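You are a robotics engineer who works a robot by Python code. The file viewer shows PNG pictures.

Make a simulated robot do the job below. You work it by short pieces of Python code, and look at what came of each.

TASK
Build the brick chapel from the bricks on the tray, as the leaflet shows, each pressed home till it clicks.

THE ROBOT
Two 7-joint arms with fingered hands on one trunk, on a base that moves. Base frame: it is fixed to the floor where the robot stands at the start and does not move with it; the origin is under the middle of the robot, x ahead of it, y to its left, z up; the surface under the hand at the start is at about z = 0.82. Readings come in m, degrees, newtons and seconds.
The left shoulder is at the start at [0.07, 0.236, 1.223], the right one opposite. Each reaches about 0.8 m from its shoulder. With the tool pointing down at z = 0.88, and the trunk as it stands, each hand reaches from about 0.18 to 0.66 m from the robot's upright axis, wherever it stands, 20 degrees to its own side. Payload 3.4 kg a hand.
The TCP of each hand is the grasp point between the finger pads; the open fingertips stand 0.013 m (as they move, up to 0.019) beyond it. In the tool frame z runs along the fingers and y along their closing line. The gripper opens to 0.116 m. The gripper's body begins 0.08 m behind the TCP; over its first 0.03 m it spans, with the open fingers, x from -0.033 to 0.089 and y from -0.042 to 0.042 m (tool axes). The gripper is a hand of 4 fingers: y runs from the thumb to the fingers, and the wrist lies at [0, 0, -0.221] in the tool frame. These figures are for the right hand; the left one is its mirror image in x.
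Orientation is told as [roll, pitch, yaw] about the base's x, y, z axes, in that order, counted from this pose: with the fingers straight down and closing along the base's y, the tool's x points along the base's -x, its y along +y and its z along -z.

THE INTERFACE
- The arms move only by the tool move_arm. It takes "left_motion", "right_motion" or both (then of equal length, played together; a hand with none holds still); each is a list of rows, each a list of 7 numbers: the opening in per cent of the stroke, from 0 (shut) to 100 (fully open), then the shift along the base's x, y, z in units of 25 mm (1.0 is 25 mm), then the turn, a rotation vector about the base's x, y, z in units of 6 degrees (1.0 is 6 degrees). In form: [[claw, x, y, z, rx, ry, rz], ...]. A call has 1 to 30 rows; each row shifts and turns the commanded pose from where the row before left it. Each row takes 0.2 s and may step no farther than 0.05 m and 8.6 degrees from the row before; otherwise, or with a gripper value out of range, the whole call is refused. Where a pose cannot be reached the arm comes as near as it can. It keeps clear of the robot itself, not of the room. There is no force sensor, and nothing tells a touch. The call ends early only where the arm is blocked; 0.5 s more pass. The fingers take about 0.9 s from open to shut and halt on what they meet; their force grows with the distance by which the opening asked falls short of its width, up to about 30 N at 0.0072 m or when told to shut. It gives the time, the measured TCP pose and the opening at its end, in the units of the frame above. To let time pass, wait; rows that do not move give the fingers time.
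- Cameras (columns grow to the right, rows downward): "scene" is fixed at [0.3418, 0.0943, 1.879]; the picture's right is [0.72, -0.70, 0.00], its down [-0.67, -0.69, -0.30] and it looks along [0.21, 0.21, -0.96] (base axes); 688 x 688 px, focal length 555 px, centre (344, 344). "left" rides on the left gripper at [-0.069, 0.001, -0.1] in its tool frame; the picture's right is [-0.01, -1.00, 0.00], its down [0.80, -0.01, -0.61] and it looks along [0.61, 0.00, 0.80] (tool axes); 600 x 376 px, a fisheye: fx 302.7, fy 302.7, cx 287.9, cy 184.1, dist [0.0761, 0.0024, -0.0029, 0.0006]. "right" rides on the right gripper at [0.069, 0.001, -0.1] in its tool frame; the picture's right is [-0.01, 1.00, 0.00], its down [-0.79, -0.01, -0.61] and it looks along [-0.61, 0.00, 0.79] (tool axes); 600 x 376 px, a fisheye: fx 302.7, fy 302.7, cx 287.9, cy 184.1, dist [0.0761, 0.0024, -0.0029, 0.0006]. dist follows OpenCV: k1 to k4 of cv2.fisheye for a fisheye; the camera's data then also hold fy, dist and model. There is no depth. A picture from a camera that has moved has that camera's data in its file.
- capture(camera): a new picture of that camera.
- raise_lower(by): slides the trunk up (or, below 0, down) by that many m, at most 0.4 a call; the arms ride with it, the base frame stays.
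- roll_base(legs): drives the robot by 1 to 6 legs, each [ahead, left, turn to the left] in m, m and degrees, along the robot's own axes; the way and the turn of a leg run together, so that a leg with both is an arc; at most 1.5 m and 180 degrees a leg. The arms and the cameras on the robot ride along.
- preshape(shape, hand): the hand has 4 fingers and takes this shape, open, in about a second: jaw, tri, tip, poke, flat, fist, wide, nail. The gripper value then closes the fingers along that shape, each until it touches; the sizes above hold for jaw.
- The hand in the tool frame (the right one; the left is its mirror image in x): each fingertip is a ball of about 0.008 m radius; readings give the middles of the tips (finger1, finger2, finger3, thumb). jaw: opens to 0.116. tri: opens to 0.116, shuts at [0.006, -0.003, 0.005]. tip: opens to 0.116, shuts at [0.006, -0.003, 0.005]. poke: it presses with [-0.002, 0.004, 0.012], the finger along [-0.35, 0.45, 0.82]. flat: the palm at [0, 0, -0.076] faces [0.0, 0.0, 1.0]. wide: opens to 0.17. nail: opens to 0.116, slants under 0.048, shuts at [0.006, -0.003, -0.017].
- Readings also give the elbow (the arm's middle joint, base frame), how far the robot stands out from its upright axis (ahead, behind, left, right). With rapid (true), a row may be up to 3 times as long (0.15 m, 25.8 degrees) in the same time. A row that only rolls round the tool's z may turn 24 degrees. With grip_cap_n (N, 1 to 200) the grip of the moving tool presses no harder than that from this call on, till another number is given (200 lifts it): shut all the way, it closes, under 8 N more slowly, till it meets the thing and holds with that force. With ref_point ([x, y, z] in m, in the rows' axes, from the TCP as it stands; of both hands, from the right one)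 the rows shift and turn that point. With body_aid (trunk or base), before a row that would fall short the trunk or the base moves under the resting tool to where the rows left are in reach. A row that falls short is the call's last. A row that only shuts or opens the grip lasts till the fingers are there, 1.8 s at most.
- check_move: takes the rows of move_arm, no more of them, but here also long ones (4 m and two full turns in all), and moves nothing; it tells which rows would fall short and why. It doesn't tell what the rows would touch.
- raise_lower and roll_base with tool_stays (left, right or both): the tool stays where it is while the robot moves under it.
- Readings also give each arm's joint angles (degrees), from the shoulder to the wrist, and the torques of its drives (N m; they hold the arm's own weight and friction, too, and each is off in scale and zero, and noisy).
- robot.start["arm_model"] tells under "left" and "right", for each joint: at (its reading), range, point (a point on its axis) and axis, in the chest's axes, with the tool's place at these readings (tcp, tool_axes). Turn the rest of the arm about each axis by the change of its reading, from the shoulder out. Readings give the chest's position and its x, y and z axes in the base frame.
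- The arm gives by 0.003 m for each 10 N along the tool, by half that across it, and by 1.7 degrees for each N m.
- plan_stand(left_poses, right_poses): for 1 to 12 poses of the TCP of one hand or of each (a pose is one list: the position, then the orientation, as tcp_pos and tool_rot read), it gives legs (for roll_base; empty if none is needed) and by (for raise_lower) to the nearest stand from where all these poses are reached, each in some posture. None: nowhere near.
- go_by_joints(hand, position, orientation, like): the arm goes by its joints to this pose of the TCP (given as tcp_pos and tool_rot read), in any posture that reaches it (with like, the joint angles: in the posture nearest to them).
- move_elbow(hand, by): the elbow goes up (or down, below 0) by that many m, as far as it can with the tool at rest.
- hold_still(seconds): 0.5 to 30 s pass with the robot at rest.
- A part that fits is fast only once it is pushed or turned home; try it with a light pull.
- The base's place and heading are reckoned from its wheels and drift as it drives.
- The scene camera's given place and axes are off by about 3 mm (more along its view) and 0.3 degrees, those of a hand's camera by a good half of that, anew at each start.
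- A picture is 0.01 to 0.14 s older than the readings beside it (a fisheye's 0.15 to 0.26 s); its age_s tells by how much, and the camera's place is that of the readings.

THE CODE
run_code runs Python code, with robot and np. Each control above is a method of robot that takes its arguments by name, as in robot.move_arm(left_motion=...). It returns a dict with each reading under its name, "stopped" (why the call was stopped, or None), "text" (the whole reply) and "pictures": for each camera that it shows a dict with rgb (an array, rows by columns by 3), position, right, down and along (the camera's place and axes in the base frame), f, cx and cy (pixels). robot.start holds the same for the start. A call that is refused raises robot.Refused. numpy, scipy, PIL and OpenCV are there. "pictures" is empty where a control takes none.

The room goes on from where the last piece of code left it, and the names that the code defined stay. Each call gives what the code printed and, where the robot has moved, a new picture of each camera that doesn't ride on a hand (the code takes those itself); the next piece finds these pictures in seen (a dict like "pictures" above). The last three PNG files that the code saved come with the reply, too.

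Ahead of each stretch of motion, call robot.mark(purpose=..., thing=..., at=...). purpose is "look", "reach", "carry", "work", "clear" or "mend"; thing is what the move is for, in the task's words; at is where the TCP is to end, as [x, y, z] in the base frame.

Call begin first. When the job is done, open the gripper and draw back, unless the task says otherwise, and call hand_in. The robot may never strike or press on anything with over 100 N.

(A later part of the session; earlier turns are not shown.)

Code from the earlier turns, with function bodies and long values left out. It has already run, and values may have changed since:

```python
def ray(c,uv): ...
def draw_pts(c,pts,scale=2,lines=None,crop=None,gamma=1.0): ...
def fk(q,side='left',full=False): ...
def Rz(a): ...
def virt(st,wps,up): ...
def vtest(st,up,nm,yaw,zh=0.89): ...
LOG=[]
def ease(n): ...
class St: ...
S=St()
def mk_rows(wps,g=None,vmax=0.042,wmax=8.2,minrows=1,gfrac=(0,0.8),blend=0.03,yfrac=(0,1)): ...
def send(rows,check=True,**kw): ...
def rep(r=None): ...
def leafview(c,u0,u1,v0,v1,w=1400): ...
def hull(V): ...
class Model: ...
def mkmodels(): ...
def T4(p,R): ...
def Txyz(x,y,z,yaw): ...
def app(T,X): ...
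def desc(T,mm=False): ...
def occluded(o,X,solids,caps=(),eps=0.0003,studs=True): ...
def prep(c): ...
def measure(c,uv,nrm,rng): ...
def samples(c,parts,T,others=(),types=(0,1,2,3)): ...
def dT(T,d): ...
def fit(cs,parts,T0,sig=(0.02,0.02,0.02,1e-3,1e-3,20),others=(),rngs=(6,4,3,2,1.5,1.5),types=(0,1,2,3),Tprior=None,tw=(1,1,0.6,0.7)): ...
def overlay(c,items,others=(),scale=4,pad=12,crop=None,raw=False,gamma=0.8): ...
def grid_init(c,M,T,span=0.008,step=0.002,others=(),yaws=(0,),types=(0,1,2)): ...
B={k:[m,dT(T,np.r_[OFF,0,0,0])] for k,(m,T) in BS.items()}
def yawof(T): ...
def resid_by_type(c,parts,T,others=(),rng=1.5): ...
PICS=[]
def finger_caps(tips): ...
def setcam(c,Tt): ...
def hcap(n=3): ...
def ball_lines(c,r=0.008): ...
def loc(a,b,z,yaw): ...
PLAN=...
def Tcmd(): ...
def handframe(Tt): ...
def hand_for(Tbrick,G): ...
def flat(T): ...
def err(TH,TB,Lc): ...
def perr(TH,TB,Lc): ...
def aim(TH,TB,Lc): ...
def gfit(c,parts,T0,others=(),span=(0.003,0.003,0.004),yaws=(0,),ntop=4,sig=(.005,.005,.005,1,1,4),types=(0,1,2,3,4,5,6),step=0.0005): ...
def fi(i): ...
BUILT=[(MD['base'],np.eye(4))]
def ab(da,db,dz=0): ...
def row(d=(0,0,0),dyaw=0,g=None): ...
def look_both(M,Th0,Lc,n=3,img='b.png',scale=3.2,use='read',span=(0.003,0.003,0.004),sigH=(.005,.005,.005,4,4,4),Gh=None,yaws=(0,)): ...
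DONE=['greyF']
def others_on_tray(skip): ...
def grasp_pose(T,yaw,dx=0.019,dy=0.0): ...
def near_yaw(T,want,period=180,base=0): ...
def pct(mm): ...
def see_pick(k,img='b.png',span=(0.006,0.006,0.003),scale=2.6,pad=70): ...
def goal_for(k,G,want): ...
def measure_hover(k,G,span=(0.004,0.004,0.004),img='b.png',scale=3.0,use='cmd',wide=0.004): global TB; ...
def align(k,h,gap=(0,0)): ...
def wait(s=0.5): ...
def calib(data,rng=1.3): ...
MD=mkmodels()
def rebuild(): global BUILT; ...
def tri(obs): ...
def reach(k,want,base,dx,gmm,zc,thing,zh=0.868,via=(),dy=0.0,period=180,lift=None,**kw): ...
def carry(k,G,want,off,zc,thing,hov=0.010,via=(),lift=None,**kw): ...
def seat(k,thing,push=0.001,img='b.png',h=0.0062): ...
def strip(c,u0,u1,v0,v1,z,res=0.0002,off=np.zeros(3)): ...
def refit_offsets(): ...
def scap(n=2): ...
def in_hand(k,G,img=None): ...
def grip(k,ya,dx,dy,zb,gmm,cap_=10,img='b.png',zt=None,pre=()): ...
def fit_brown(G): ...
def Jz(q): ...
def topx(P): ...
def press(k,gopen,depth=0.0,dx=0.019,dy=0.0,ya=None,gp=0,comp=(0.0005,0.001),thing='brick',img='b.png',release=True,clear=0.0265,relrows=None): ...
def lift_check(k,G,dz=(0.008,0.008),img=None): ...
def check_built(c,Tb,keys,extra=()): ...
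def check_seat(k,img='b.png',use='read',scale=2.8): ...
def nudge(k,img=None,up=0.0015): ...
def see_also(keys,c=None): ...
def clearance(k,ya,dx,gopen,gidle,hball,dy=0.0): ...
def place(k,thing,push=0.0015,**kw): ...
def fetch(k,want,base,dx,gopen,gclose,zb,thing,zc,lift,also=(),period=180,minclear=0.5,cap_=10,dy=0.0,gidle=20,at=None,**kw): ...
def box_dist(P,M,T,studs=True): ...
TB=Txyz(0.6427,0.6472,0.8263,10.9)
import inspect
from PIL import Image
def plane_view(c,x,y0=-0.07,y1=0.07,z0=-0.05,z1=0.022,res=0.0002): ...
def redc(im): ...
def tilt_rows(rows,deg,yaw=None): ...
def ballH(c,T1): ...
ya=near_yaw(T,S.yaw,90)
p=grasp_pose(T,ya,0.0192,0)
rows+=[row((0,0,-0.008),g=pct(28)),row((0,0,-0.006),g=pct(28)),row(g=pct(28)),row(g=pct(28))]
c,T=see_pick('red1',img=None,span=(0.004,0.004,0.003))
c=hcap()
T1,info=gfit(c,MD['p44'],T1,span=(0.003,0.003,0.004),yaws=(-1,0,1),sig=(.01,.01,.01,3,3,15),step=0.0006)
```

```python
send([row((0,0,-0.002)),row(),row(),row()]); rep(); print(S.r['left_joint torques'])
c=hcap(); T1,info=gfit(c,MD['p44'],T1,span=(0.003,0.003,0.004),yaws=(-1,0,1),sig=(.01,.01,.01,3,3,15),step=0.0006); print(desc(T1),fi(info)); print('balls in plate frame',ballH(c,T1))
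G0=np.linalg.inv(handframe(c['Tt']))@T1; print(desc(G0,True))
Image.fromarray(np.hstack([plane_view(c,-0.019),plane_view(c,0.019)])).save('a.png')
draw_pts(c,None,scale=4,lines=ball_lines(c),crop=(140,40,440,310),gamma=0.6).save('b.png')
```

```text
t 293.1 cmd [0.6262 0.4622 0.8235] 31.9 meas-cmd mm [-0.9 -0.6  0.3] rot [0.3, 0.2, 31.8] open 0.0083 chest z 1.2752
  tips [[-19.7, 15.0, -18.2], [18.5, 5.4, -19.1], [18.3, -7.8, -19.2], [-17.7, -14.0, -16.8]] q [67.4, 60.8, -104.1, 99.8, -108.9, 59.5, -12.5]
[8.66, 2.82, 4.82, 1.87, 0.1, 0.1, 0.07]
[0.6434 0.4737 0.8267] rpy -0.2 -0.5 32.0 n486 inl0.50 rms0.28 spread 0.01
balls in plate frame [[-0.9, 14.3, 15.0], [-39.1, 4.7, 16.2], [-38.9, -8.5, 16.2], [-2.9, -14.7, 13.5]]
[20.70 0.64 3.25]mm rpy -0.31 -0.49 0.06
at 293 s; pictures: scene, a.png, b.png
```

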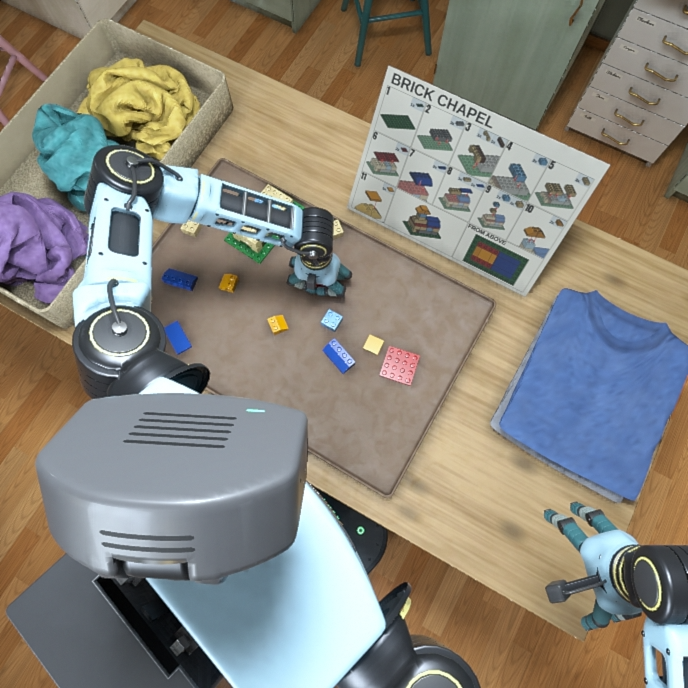

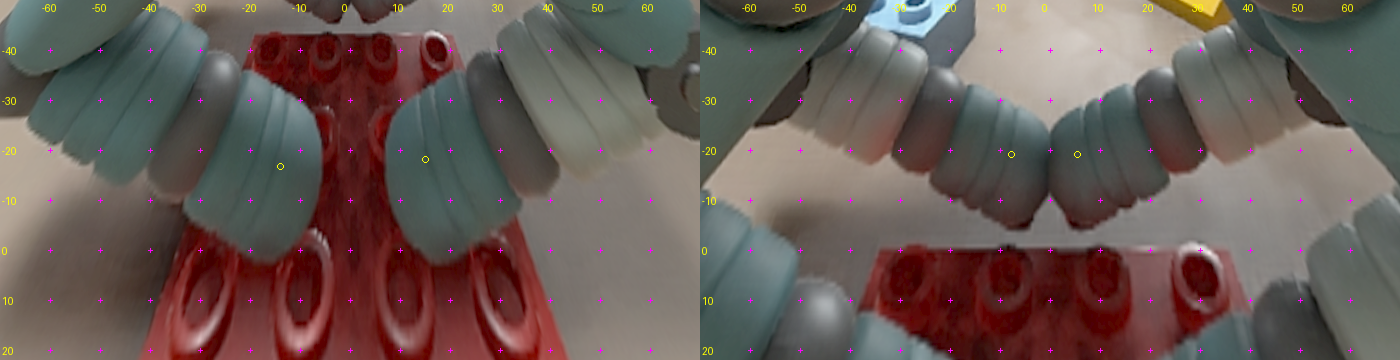

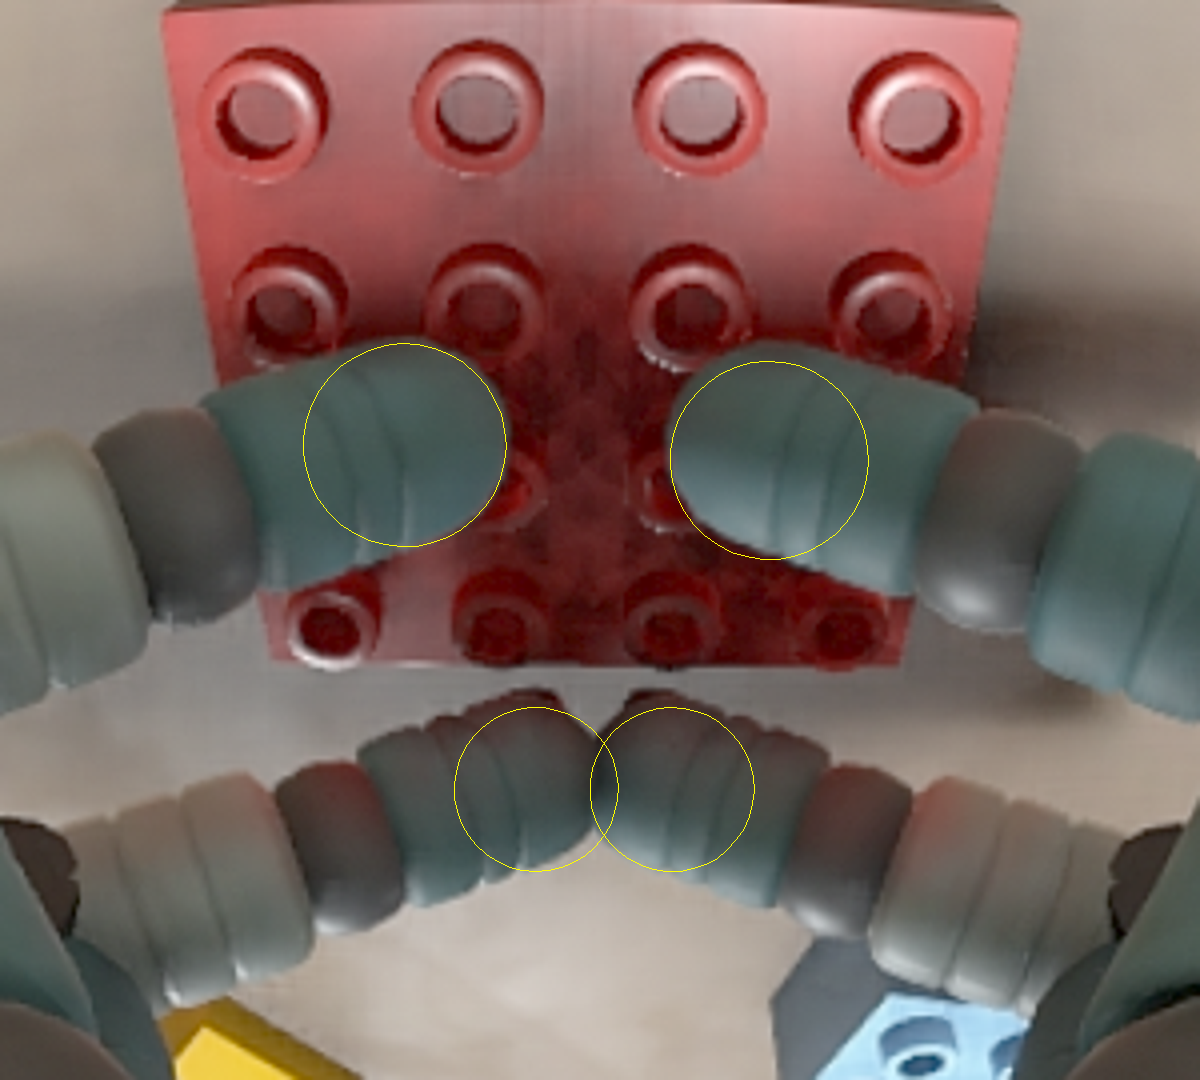

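```python
robot.mark(purpose='carry',thing='red plate',at=((TB@PLAN['red1'])[:3,3]+[0,0,0.0]).round(4).tolist())
G,held=lift_check('red1',G0,dz=(0.008,0.008),img='b.png')
```

```text
t 294.0 cmd [0.6262 0.4622 0.8395] 31.9 meas-cmd mm [-0.5 -0.1 -1.2] rot [0.3, 0.2, 31.8] open 0.0078 chest z 1.2752
  tips [[-19.5, 15.6, -17.3], [19.2, 6.5, -19.5], [18.3, -7.8, -19.2], [-17.5, -13.3, -17.7]] q [68.7, 62.2, -103.3, 102.0, -108.3, 61.5, -12.4]
red1 [0.6433 0.4737 0.8422] rpy -1.1 -0.3 32.1 n486 inl0.48 rms0.29 spread 0.01 | in hand [20.61 0.73 2.71]mm rpy -1.19 -0.28 0.10 HELD
at 294 s; pictures: scene, b.png
```

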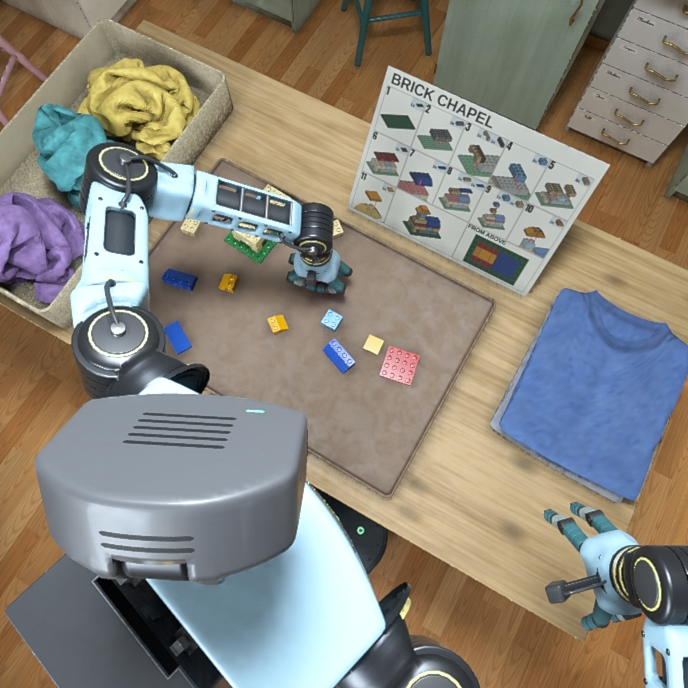

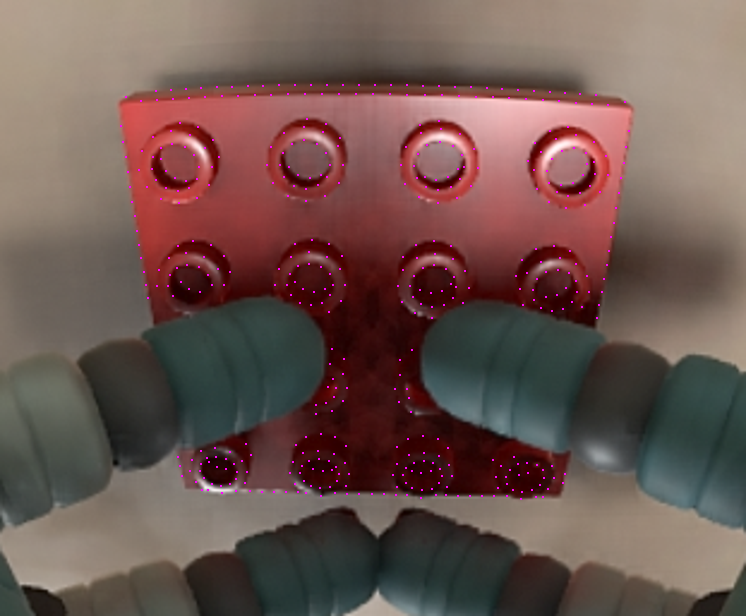

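```python
print(desc(TB), desc(PLAN['red1']), desc(PLAN['red2']))
G=carry('red1',G,11,(-7,0),0.888,'red plate',hov=0.011,lift=0.888,wide=0.005)
```

```text
[0.6427 0.6472 0.8263] rpy 0.0 0.0 10.9 [0.0320 0.0000 0.0448] rpy 0.0 0.0 0.0 [-0.0320 0.0000 0.0448] rpy 0.0 0.0 0.0
t 296.5 cmd [0.6471 0.6473 0.8794] 10.8 meas-cmd mm [-0.7  1.1 -2.8] rot [0.0, 0.1, 10.8] open 0.0069 chest z 1.2752
  tips [[-19.5, 15.6, -17.3], [19.9, 7.7, -18.2], [19.0, -7.1, -18.0], [-17.5, -13.9, -17.6]] q [70.0, 75.1, -97.3, 82.3, -91.7, 63.0, -71.2]
held [20.68 0.57 2.38]mm rpy -0.05 -0.23 0.06 n486 inl0.47 rms0.30 spread 0.01
base [0.6424 0.6448 0.8280] rpy 0.5 -0.8 10.9 n338 inl0.66 rms0.33 spread 0.5
ERR a,b,z mm [-5.35  2.59  8.54] yaw -0.07 tilt about a,b [-0.4  0.6]
at 297 s; pictures: scene, b.png
```

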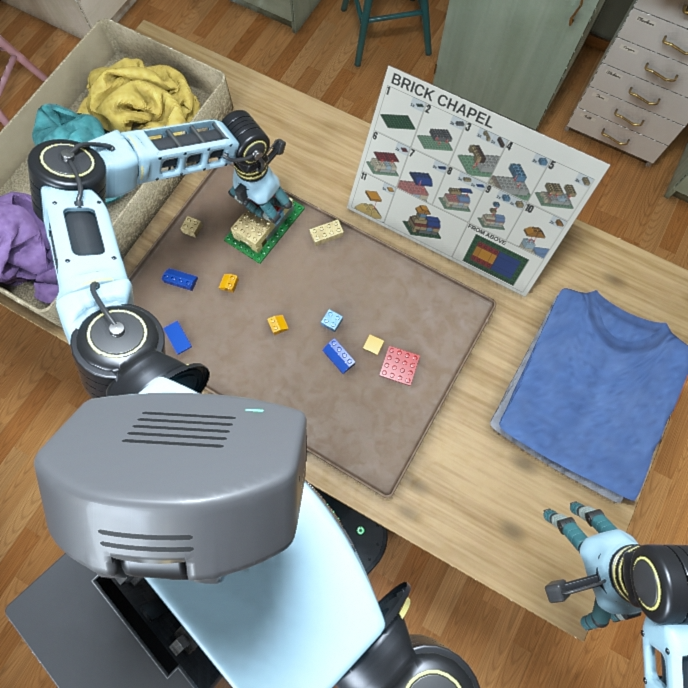

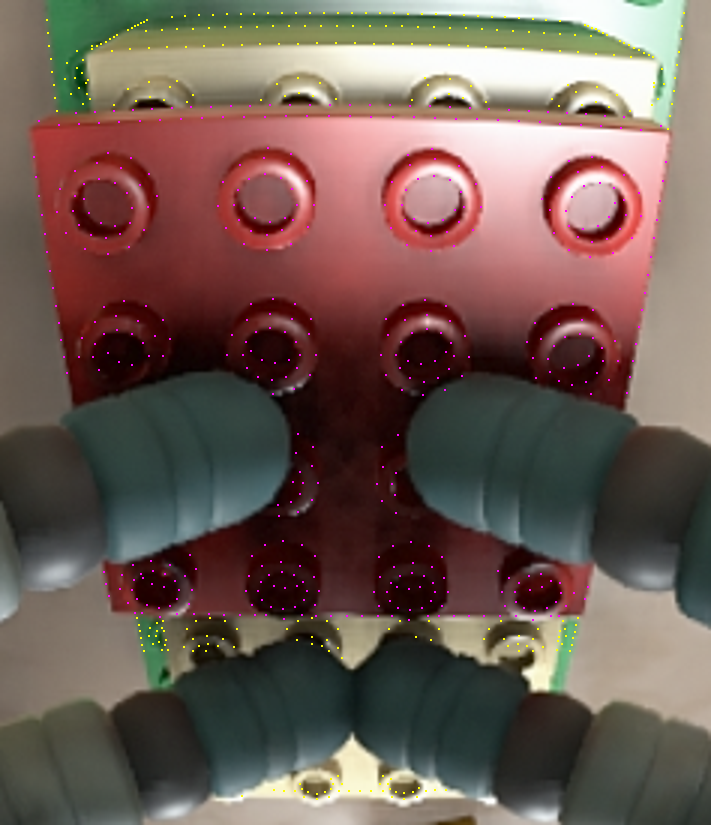

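```python
ok=seat('red1','red plate',push=0.0025)
```

```text
t 297.9 cmd [0.653  0.6459 0.8734] 10.9 meas-cmd mm [ 0.5  0.5 -0.7] rot [0.0, 0.2, 10.8] open 0.0069 chest z 1.2753
  tips [[-19.7, 14.6, -17.0], [19.9, 7.7, -18.2], [19.0, -7.1, -18.0], [-19.3, -13.7, -17.4]] q [71.9, 73.3, -100.2, 80.6, -90.7, 62.0, -71.2]
held [20.68 0.57 2.38]mm rpy -0.03 -0.19 0.06 n479 inl0.46 rms0.30 spread 0.02
base [0.6424 0.6469 0.8249] rpy 0.4 -0.3 11.0 n451 inl0.61 rms0.31 spread 0.63
ERR a,b,z mm [-0.79 -2.09  5.26] yaw -0.03 tilt about a,b [-0.3  0.1]
NOT ALIGNED
at 298 s; pictures: scene, b.png
```

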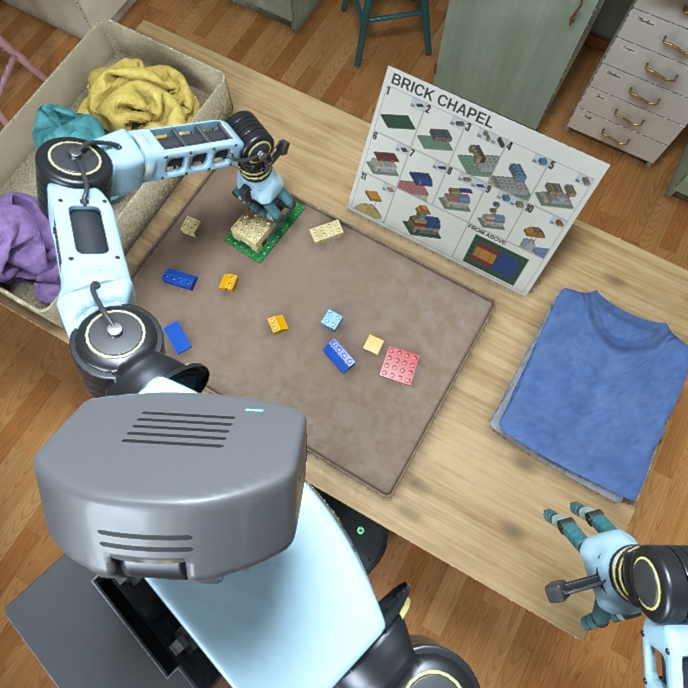

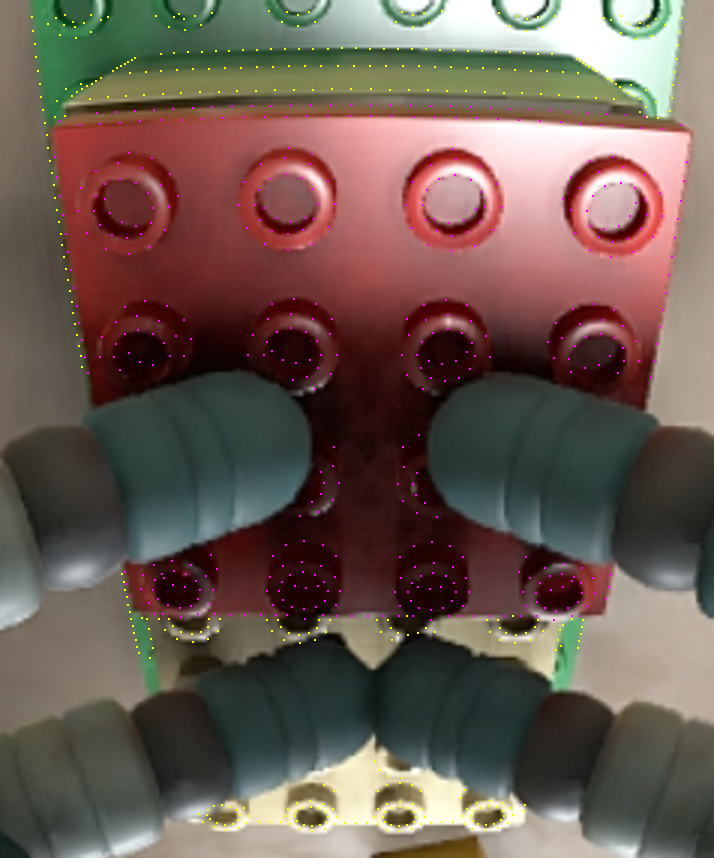

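```python
db,dy,tl=err(S.Th,TB,PLAN['red1']); d=Rz(yawof(TB))@np.r_[-db[:2],0]
send([row(d*0.9),row(),row((0,0,-0.0028)),row()]); rep()
G=measure_hover('red1',S.G,wide=0.003,use='z')
```

```text
t 299.2 cmd [0.6533 0.6479 0.8706] 10.9 meas-cmd mm [ 0.4 -0.7  0.3] rot [0.0, -0.1, 10.9] open 0.007 chest z 1.277
  tips [[-19.7, 14.6, -17.0], [19.9, 7.7, -18.2], [19.0, -7.1, -18.0], [-19.3, -13.7, -17.4]] q [71.6, 73.2, -100.1, 80.1, -90.6, 61.6, -71.5]
held [20.67 0.61 2.64]mm rpy 0.35 -0.28 0.08 n477 inl0.48 rms0.30 spread 0.01
base [0.6425 0.6467 0.8251] rpy 0.4 -0.2 11.0 n479 inl0.60 rms0.33 spread 0.68
ERR a,b,z mm [-0.25  0.01  3.5 ] yaw -0.06 tilt about a,b [ 0.  -0.1]
at 299 s; pictures: scene, b.png
```

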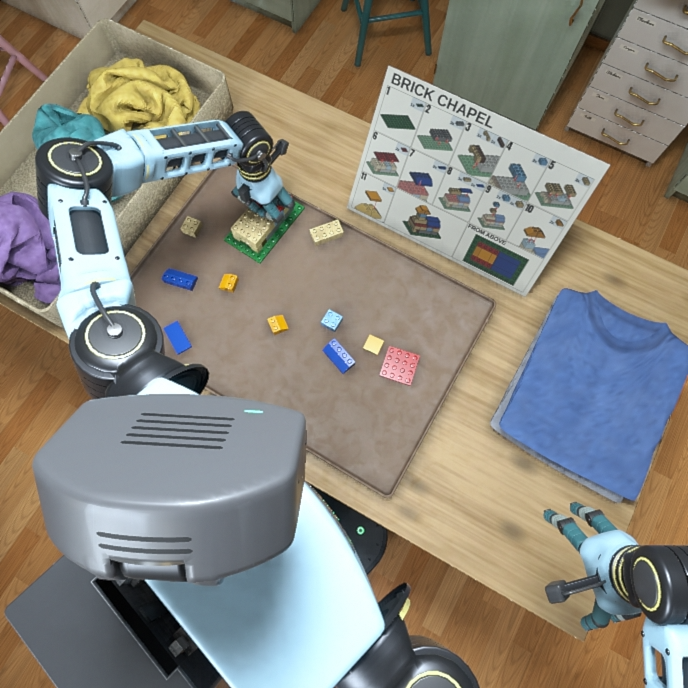

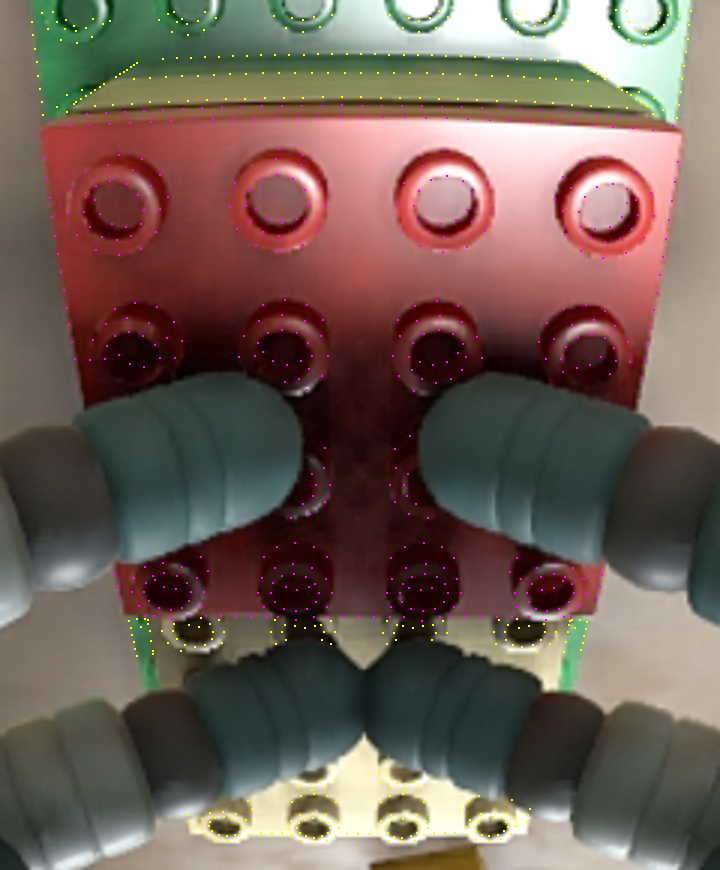

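```python
robot.mark(purpose='work',thing='press red plate home',at=(S.p+[0,0,-0.004]).round(4).tolist())
send([row((0.0002,0.0003,-0.005)),row((0.0002,0.0004,-0.005)),row((0.0001,0.0003,-0.005)),row()]); rep(); print(S.r['left_joint torques'])
Tb=check_seat('red1'); c=PICS[-1]; check_built(c,Tb,['red1'])
```

```text
t 300.2 cmd [0.6538 0.6489 0.8556] 10.9 meas-cmd mm [ 0.6 -2.5 11.7] rot [-0.1, -1.2, 11.0] open 0.0104 chest z 1.2766
  tips [[-19.3, 15.1, -19.4], [18.9, 6.1, -19.5], [18.5, -7.2, -19.3], [-17.9, -13.0, -20.1]] q [70.6, 72.5, -100.1, 79.0, -90.7, 59.8, -71.8]
[-0.69, 0.46, -1.12, 1.2, 0.15, -0.19, 0.04]
base [0.6428 0.6452 0.8259] rpy -0.6 0.5 11.1 n558 inl0.55 rms0.32 spread 0.7 | height scan best (np.float64(2.5), 0.33) [0.13, 0.15, 0.16, 0.17, 0.19, 0.17, 0.28, 0.33, 0.26, 0.25, 0.23, 0.22, 0.21]
  red1 n370 inl0.28 rms0.32 spread 1.76 ERR a,b,z mm [-0.05 -0.45  2.46] yaw 0.02 tilt about a,b [ 0.6 -0.2]
at 300 s; pictures: scene, b.png
```

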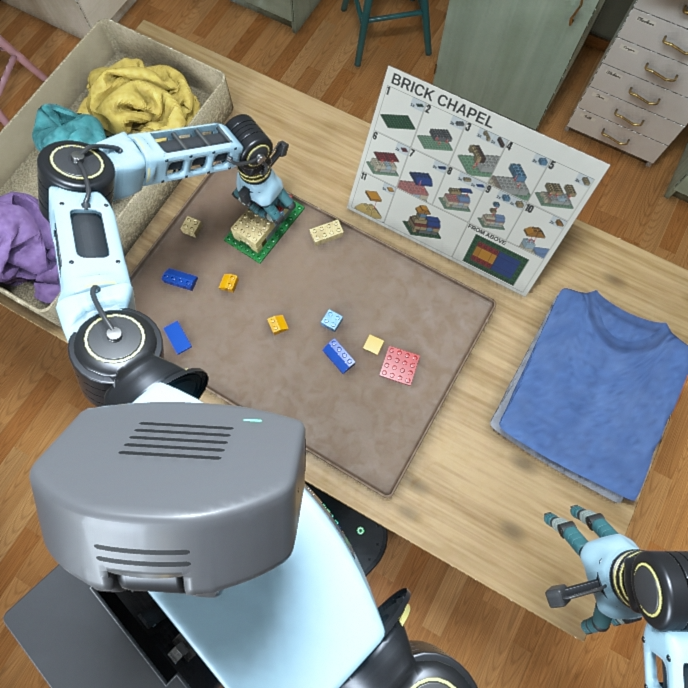

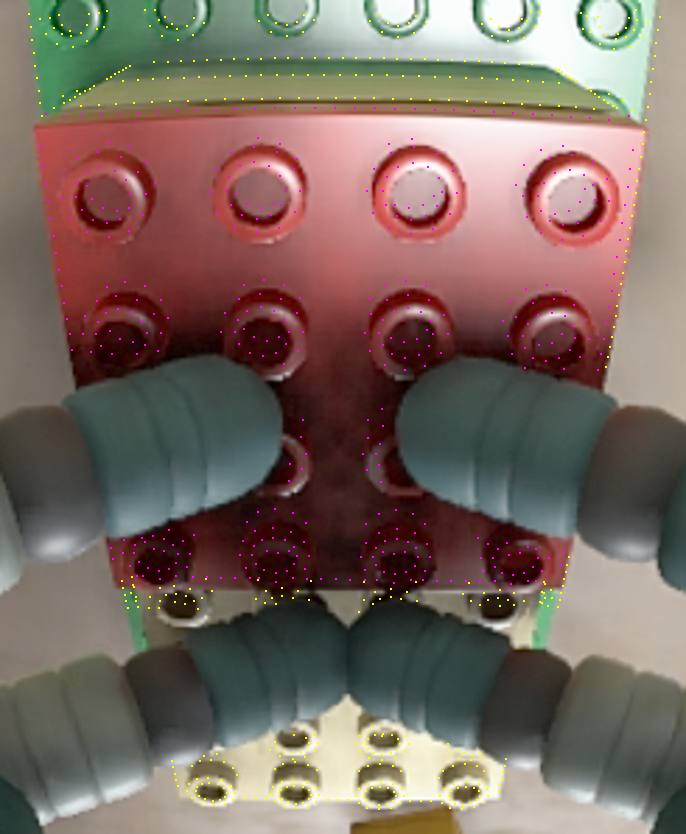

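```python
send([row((0,0.0004,-0.0045)),row(),row()]); rep(); print(S.r['left_joint torques'])
Tb=check_seat('red1'); c=PICS[-1]
```

```text
t 300.8 cmd [0.6538 0.6493 0.8511] 10.9 meas-cmd mm [-0.  -1.9 15.2] rot [0.0, -1.6, 10.8] open 0.0114 chest z 1.2761
  tips [[-20.0, 15.8, -21.5], [18.9, 6.1, -19.5], [18.5, -7.2, -19.3], [-18.9, -12.3, -20.3]] q [70.2, 72.4, -100.1, 78.6, -90.5, 59.1, -72.1]
[-3.36, 0.31, -3.46, 0.49, -0.22, -0.16, 0.04]
base [0.6417 0.6461 0.8260] rpy -0.6 0.8 11.3 n529 inl0.47 rms0.34 spread 2.88 | height scan best (np.float64(2.5), 0.35) [0.17, 0.19, 0.21, 0.2, 0.19, 0.16, 0.28, 0.35, 0.33, 0.25, 0.24, 0.22, 0.19]
at 301 s; pictures: scene, b.png
```

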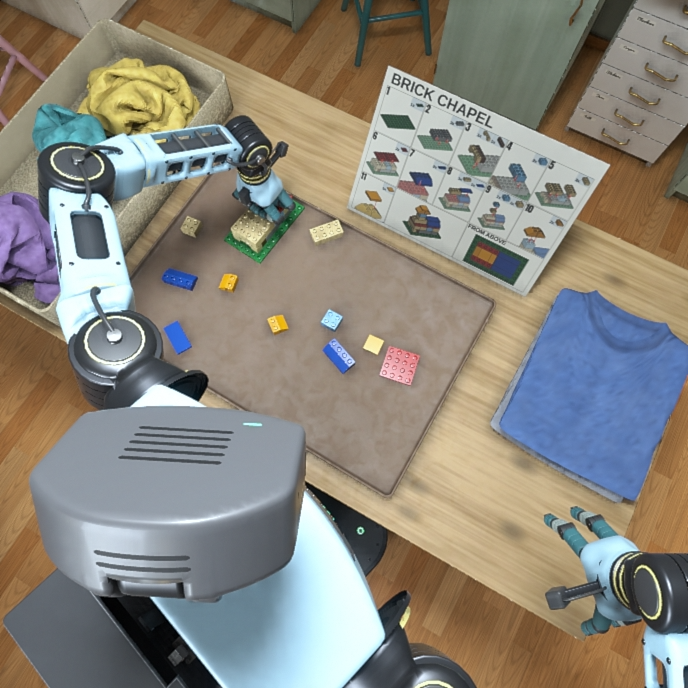

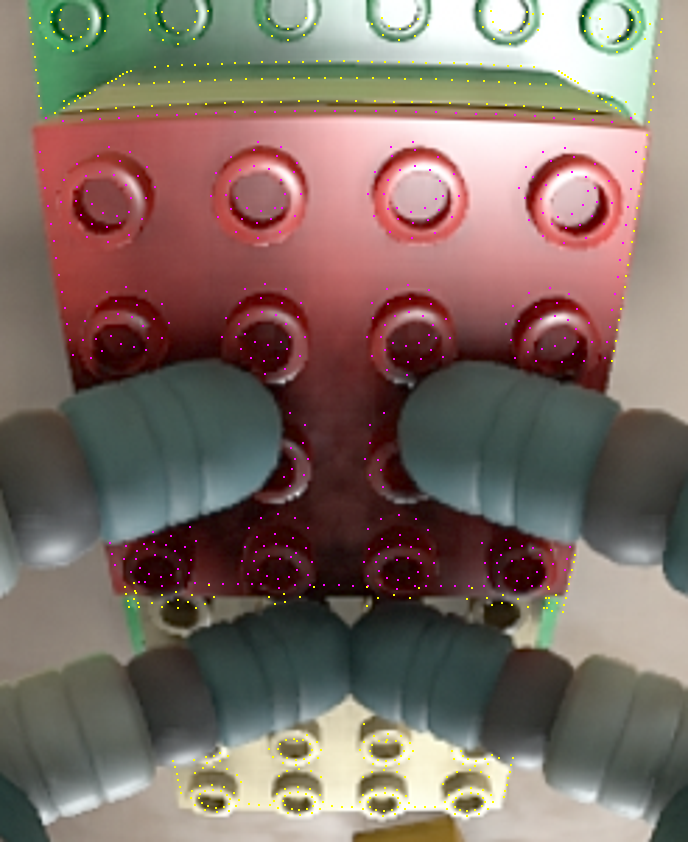

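```python
def free_check(c,k,Tb0=None,h0=0.002,img=None):
    setcam(c,c['read']); M=MD[B[k][0]]; Tb0=flat(TB) if Tb0 is None else Tb0
    home=Tb0@T4([0,0,h0],np.eye(3))@PLAN[k]
    Th,i1=gfit(c,M,home,sig=(.005,.005,.005,6,6,4),span=(0.004,0.004,0.004),yaws=(-1,0,1))
    Tb,i2=gfit(c,BUILT,Tb0,others=[(M,Th)],sig=(.005,.005,.005,2,2,3),span=(0.004,0.004,0.004),yaws=(-1,0,1))
    print(k,desc(Th),fi(i1)); print('base',desc(Tb),fi(i2)); perr(Th,Tb,PLAN[k])
    if img: overlay(c,[(M,Th),(BUILT,Tb)],scale=3.2,pad=10,gamma=0.65).save(img)
    return Th,Tb
for i in (-3,-2,-1): Th,Tb=free_check(PICS[i],'red1',img='b.png' if i==-1 else None)
for i in [11,18,19,25,49,60,69,77,84,91,98]:
    p,y,g,r=LOG[i]; print(i,(p*1000).round(0),((np.array(r['left_tcp_pos'])-p)*1000).round(1),r['left_joint torques'],LOG[i-1][3]['left_joint torques'])
```

```text
red1 [0.6739 0.6517 0.8736] rpy 0.4 -0.4 11.0 n477 inl0.47 rms0.30 spread 0.01
base [0.6429 0.6459 0.8251] rpy 0.3 -0.3 11.0 n480 inl0.60 rms0.33 spread 0.35
ERR a,b,z mm [-0.26  0.01  3.51] yaw -0.06 tilt about a,b [ 0.  -0.1]
red1 [0.6742 0.6516 0.8731] rpy 0.3 -1.0 11.1 n475 inl0.47 rms0.28 spread 0.02
base [0.6433 0.6457 0.8251] rpy 0.1 -0.4 11.1 n497 inl0.59 rms0.31 spread 0.3
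ERR a,b,z mm [-0.21 -0.06  2.96] yaw 0.04 tilt about a,b [ 0.2 -0.6]
red1 [0.6734 0.6526 0.8734] rpy 0.3 -0.9 10.8 n477 inl0.48 rms0.29 spread 0.18
base [0.6423 0.6468 0.8254] rpy 0.2 -0.2 11.0 n510 inl0.56 rms0.31 spread 0.81
ERR a,b,z mm [-0.17 -0.07  3.1 ] yaw -0.11 tilt about a,b [ 0.1 -0.7]
11 [638. 665. 854.] [-1.6 -3.7 12.7] [-2.05, 4.3, -1.57, -1.53, -0.8, -0.08, 0.15] [7.87, 7.03, 5.89, 0.49, -0.11, -0.02, 0.05]
18 [647. 618. 855.] [ 2.8 -2.7  8.3] [-1.85, 5.02, -1.98, -0.1, 0.18, 0.61, 0.16] [7.96, 7.49, 5.83, 1.33, -0.12, 0.01, 0.05]
19 [647. 618. 851.] [ 2.6 -2.7 11.9] [-3.92, 2.99, -3.77, -0.82, 0.3, 0.7, 0.17] [-1.85, 5.02, -1.98, -0.1, 0.18, 0.61, 0.16]
25 [702. 664. 852.] [-3.3  3.7 12.8] [-2.08, -7.73, -1.85, 4.36, 3.01, -0.6, 0.34] [9.91, 6.64, 5.42, 1.32, -0.12, 0.03, 0.07]
49 [585. 636. 857.] [-2.2 -1.6  7.5] [1.39, -0.13, 1.72, 0.4, -0.17, -0.85, 0.07] [5.89, 2.88, 5.48, 0.63, -0.07, 0.0, 0.06]
60 [584. 637. 857.] [ 0.2 -1.5  8.6] [-0.7, 3.95, -0.64, -0.19, -0.25, 0.53, 0.14] [6.14, 4.3, 5.56, 0.89, -0.08, -0.05, 0.06]
69 [637. 662. 877.] [-2.2 -0.6  8.5] [0.49, -0.39, 0.15, 1.92, 0.64, -0.45, 0.0] [7.84, 3.8, 5.97, 0.21, -0.07, 0.02, 0.08]
77 [662. 618. 875.] [-1.8 -3.5  9.4] [-0.06, -0.1, -0.92, 1.15, 0.44, -0.84, 0.07] [8.76, 3.93, 5.82, 0.63, -0.12, -0.01, 0.06]
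84 [704. 659. 874.] [ 0.  -6.3 11.2] [0.43, 2.14, -1.03, -0.81, -0.72, -0.51, 0.04] [10.56, 4.39, 5.53, 0.66, -0.15, 0.09, 0.13]
91 [609. 641. 874.] [-1.9  0.  11.8] [-2.97, -1.11, -2.62, 2.1, 0.93, -0.15, 0.0] [6.59, 3.13, 5.91, 0.51, -0.12, -0.05, 0.09]
98 [577. 636. 874.] [-0.7  0.2 11.6] [-2.67, -1.5, -1.87, 3.01, 1.24, -0.46, -0.04] [5.85, 3.33, 5.8, 0.62, -0.09, -0.03, 0.07]
at 301 s; pictures: b.png
```

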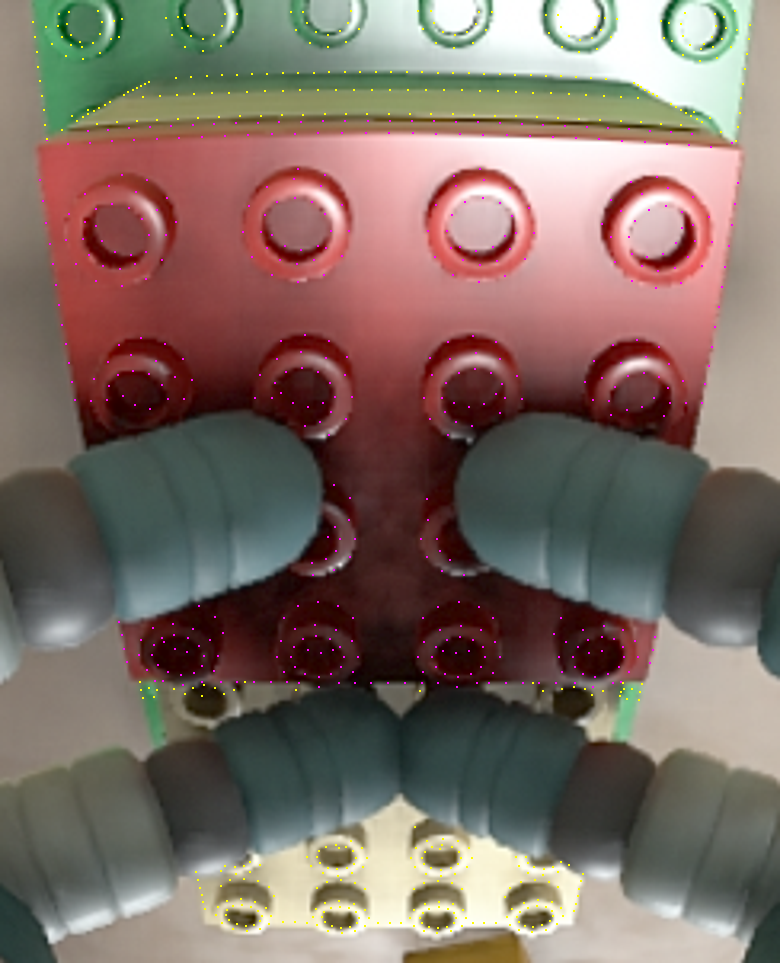

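```python
for i in range(16,22):
    c_=PICS[i]; print(i,(c_['cmd'][:3,3]*1000).round(0),(c_['read'][:3,3]*1000).round(1))
for i in (19,20):
    c_=PICS[i]; setcam(c_,c_['read']); Bl=[(MD['base'],np.eye(4)),(MD['b24'],PLAN['greyF'])]
    Tb0=Txyz(0.6405,0.6435,0.8263,13)
    Tb,i2=gfit(c_,Bl,Tb0,others=[(MD['b24'],Tb0@PLAN['greyN'])],sig=(.01,.01,.005,2,2,5),span=(0.008,0.008,0.004),yaws=(-3,-1.5,0,1.5,3))
    Th,i1=gfit(c_,MD['b24'],Tb@T4([0,0,0.0015],np.eye(3))@PLAN['greyN'],sig=(.005,.005,.005,6,6,4),span=(0.003,0.003,0.004),yaws=(-1,0,1))
    print(i,desc(Tb),fi(i2),fi(i1)); perr(Th,Tb,PLAN['greyN'])
print({k:desc(PLAN[k]) for k in DONE})
```

```text
16 [647. 614. 854.] [646.5 614.4 855.7]
17 [648. 615. 847.] [646.9 615.3 847.9]
18 [647. 618. 855.] [650.1 615.3 863.1]
19 [647. 618. 851.] [649.9 615.3 862.7]
20 [349. 678. 868.] [346.6 678.6 867.1]
21 [346. 681. 843.] [345.4 680.3 842.7]
19 [0.6384 0.6501 0.8256] rpy 0.4 0.0 12.7 n1018 inl0.45 rms0.26 spread 0.09 n200 inl0.54 rms0.27 spread 0.04
ERR a,b,z mm [ 0.35 -0.44  0.39] yaw 0.38 tilt about a,b [-1.1 -0.8]
20 [0.6357 0.6508 0.8260] rpy -0.2 -0.9 13.0 n303 inl0.67 rms0.26 spread 0.07 n0 inl0.00 rms9.00 spread None
ERR a,b,z mm [-0.   0.   1.5] yaw 0.00 tilt about a,b [0. 0.]
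{'greyF': '[0.0000 0.0160 0.0064] rpy 0.0 0.0 0.0', 'greyN': '[0.0000 -0.0160 0.0064] rpy 0.0 0.0 0.0', 'greyL': '[0.0480 0.0000 0.0064] rpy 0.0 0.0 90.0', 'arch': '[-0.0560 0.0000 0.0064] rpy 0.0 0.0 -90.0', 'brown': '[-0.0400 0.0000 0.0064] rpy 0.0 0.0 90.0', 'lb1': '[0.0160 0.0160 0.0256] rpy 0.0 0.0 0.0', 'lb3': '[0.0160 -0.0160 0.0256] rpy 0.0 0.0 -90.0', 'tanC': '[0.0480 0.0000 0.0256] rpy 0.0 0.0 90.0', 'tanD': '[-0.0160 0.0000 0.0256] rpy 0.0 0.0 -90.0', 'tanB': '[-0.0480 0.0000 0.0256] rpy 0.0 0.0 -90.0'}
at 301 s; pictures: none, as the robot has not moved
```

```python
for i in (18,19):
    c_=PICS[i]; setcam(c_,c_['read']); Bl=[(MD['base'],np.eye(4)),(MD['b24'],PLAN['greyF'])]
    Tb0=Txyz(0.6384,0.6501,0.8256,12.7)
    Tb,i2=gfit(c_,Bl,Tb0,others=[(MD['b24'],Tb0@PLAN['greyN'])],sig=(.01,.01,.005,2,2,5),span=(0.003,0.003,0.003),yaws=(-1,0,1))
    Th,i1=gfit(c_,MD['b24'],Tb@T4([0,0,0.0015],np.eye(3))@PLAN['greyN'],sig=(.005,.005,.005,6,6,4),span=(0.003,0.003,0.004),yaws=(-1,0,1))
    print(i,desc(Tb),fi(i2),fi(i1)); perr(Th,Tb,PLAN['greyN'])
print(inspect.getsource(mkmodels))
```

```text
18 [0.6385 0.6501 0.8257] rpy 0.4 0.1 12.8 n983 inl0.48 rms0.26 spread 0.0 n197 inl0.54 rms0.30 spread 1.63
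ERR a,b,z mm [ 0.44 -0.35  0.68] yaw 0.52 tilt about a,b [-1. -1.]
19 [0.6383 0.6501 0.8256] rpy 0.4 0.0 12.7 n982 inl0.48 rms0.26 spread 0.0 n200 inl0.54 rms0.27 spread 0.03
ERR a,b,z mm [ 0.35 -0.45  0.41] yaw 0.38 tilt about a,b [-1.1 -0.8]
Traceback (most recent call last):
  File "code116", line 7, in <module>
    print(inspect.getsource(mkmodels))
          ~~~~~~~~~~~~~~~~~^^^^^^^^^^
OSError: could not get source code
at 301 s; pictures: none, as the robot has not moved
```

```python
def force(r1,r0,pt=np.zeros(3)):
    q=r1['left_joint angles']; p,R,pts=fk(q,full=True); J=[]
    for i in range(7):
        q2=list(q); q2[i]+=0.1; p2,R2=fk(q2); J.append((p2+R2@pt-p-R@pt)/np.radians(0.1))
    J=np.array(J); dt=np.array(r1['left_joint torques'])-np.array(r0['left_joint torques'])
    F=np.linalg.lstsq(J[:6],dt[:6],rcond=None)[0]; return F.round(1),(J[:6]@F-dt[:6]).round(1)
for i in [11,18,25,49,60,69,77,84,91,98]:
    print(i,((np.array(LOG[i][3]['left_tcp_pos'])-LOG[i][0])*1000).round(1),force(LOG[i][3],LOG[i-1][3],np.array([-0.019 if i!=11 and i!=49 else 0,0,0.013])))
n=len(LOG)
for i in (n-2,n-1): print(i,((np.array(LOG[i][3]['left_tcp_pos'])-LOG[i][0])*1000).round(1),force(LOG[i][3],LOG[n-4][3],np.array([-0.019,0,-0.011])))
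```

```text
11 [-1.6 -3.7 12.7] (array([  0.6,   3.8, -27.4]), array([ 0.4, -0. , -0.4,  0. , -0.1,  0.1]))
18 [ 2.8 -2.7  8.3] (array([ -3.6,   1.3, -22.6]), array([ 0.1, -0.1, -0.1, -0.1,  0.1,  0.1]))
25 [-3.3  3.7 12.8] (array([  1.8, -14.1, -32.9]), array([-0.4,  0.2,  0.5,  0.3,  0.1, -0.2]))
49 [-2.2 -1.6  7.5] (array([  4.7,  -0.7, -21.1]), array([ 0.1,  0.1, -0.2,  0.1,  0. , -0.2]))
60 [ 0.2 -1.5  8.6] (array([ -1.8,   2.3, -18.4]), array([ 0.2, -0.2, -0.1, -0.1, -0. ,  0.3]))
69 [-2.2 -0.6  8.5] (array([  2.3,  -3.2, -21.9]), array([ 0.1, -0.2, -0.1, -0.2,  0. ,  0.3]))
77 [-1.8 -3.5  9.4] (array([  2.4,  -1.7, -26.2]), array([-0. ,  0. ,  0.1, -0.1,  0.1, -0. ]))
84 [ 0.  -6.3 11.2] (array([  1.4,   2.5, -26.7]), array([-0.1,  0.2,  0. ,  0.4, -0.1, -0.3]))
91 [-1.9  0.  11.8] (array([  1.1,  -3.8, -28.8]), array([ 0. , -0.2,  0. , -0.1, -0.1,  0.3]))
98 [-0.7  0.2 11.6] (array([  0.9,  -6.1, -27. ]), array([ 0.4, -0.2, -0.3, -0.2,  0. ,  0.4]))
123 [ 0.6 -2.5 11.7] (array([  0.3,  -1. , -23.1]), array([ 0. , -0.3,  0.1, -0.3, -0. ,  0.5]))
124 [-0.  -1.9 15.2] (array([  1.6,   0.9, -31.6]), array([-0.1, -0.2,  0.2, -0.3,  0. ,  0.5]))
at 301 s; pictures: none, as the robot has not moved
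```

```python
R0=LOG[-4][3]
send([row((0,0.0003,-0.004)),row((0,0.0003,-0.0035)),row(),row()]); rep(); print(force(S.r,R0,np.array([-0.019,0,-0.011])))
c=hcap(); Th,Tb=free_check(c,'red1',img='b.png')
```

```text
t 301.7 cmd [0.6538 0.6499 0.8436] 10.9 meas-cmd mm [ 0.1 -4.2 21. ] rot [-0.1, -1.9, 10.8] open 0.0118 chest z 1.2774
  tips [[-19.0, 14.9, -21.2], [18.9, 6.1, -19.5], [18.5, -7.2, -19.3], [-18.9, -12.3, -20.3]] q [69.6, 72.2, -100.0, 78.0, -90.3, 58.2, -72.7]
(array([  0.4,   2.3, -42.9]), array([ 0.1, -0.3,  0. , -0.3, -0.1,  0.6]))
red1 [0.6735 0.6509 0.8723] rpy 1.8 -1.1 11.0 n475 inl0.45 rms0.31 spread 0.24
base [0.6421 0.6451 0.8261] rpy 0.3 0.1 11.0 n529 inl0.60 rms0.29 spread 0.65
ERR a,b,z mm [-0.21  0.08  1.49] yaw 0.03 tilt about a,b [ 1.5 -1.2]
at 302 s; pictures: scene, b.png
```

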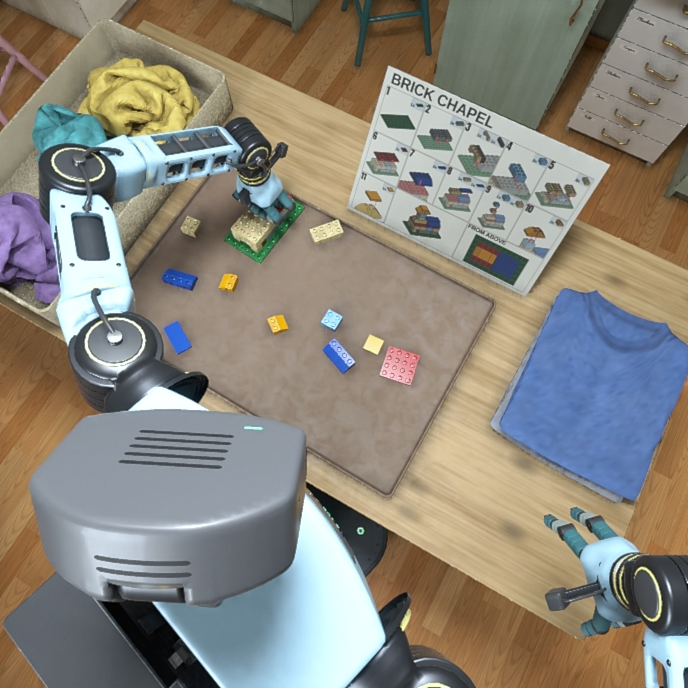

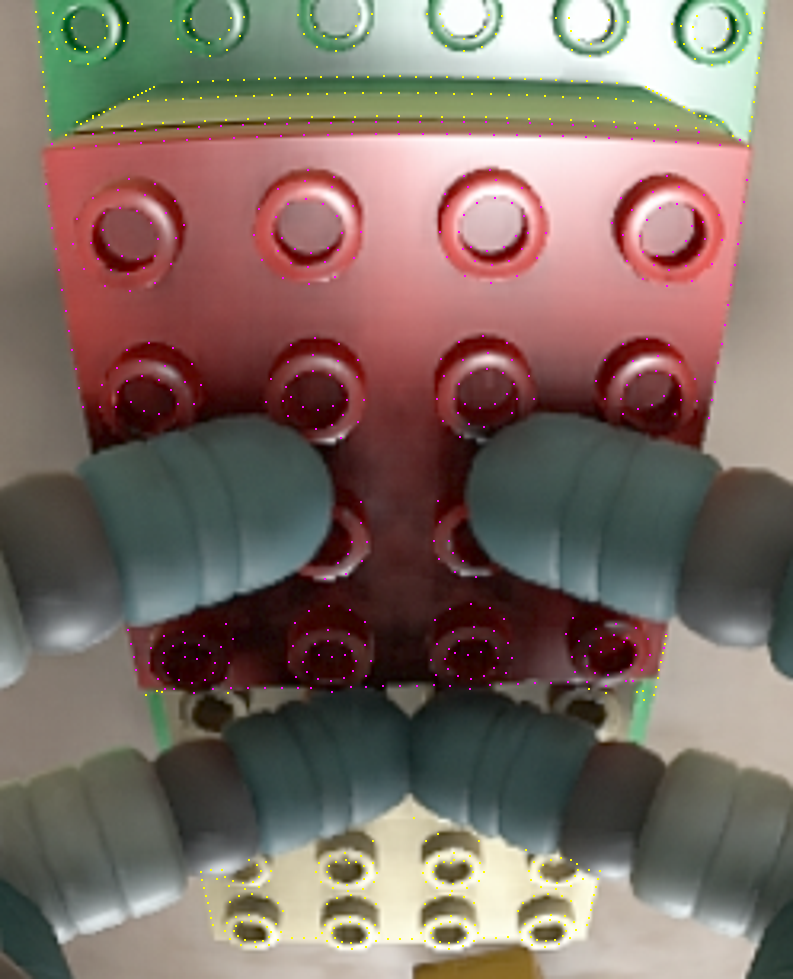

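```python
rows=tilt_rows([row(ab(-0.2,0.4,-1.7)),row(ab(-0.2,0.4,-1.7))],4)+[row(),row()]
send(rows); rep(); print(force(S.r,R0,np.array([-0.019,0,-0.011])))
c=hcap(); Th,Tb=free_check(c,'red1',h0=0.001,img='b.png')
```

```text
STOPPED stopped in row 3 (left hand): the arm was blocked; the commanded pose is now the measured one
t 302.7 cmd [0.6533 0.6506 0.8402] 10.9 meas-cmd mm [ 1.9 -1.3 24.3] rot [-0.2, -0.2, 10.8] open 0.0104 chest z 1.2756
  tips [[-19.3, 14.5, -19.2], [18.9, 6.1, -19.5], [19.2, -5.4, -18.6], [-19.1, -14.3, -18.3]] q [70.2, 71.7, -99.6, 77.5, -89.8, 60.7, -73.0]
(array([ 11.7,   8.7, -13.5]), array([-0.5,  0.2,  0.6,  0.1,  0. , -0.2]))
red1 [0.6752 0.6539 0.8707] rpy 0.2 -0.5 10.9 n477 inl0.45 rms0.32 spread 0.01
base [0.6442 0.6481 0.8261] rpy 0.4 -0.3 11.0 n521 inl0.63 rms0.30 spread 0.54
ERR a,b,z mm [-0.19  0.07 -0.33] yaw -0.07 tilt about a,b [-0.2 -0.2]
at 303 s; pictures: scene, b.png
```

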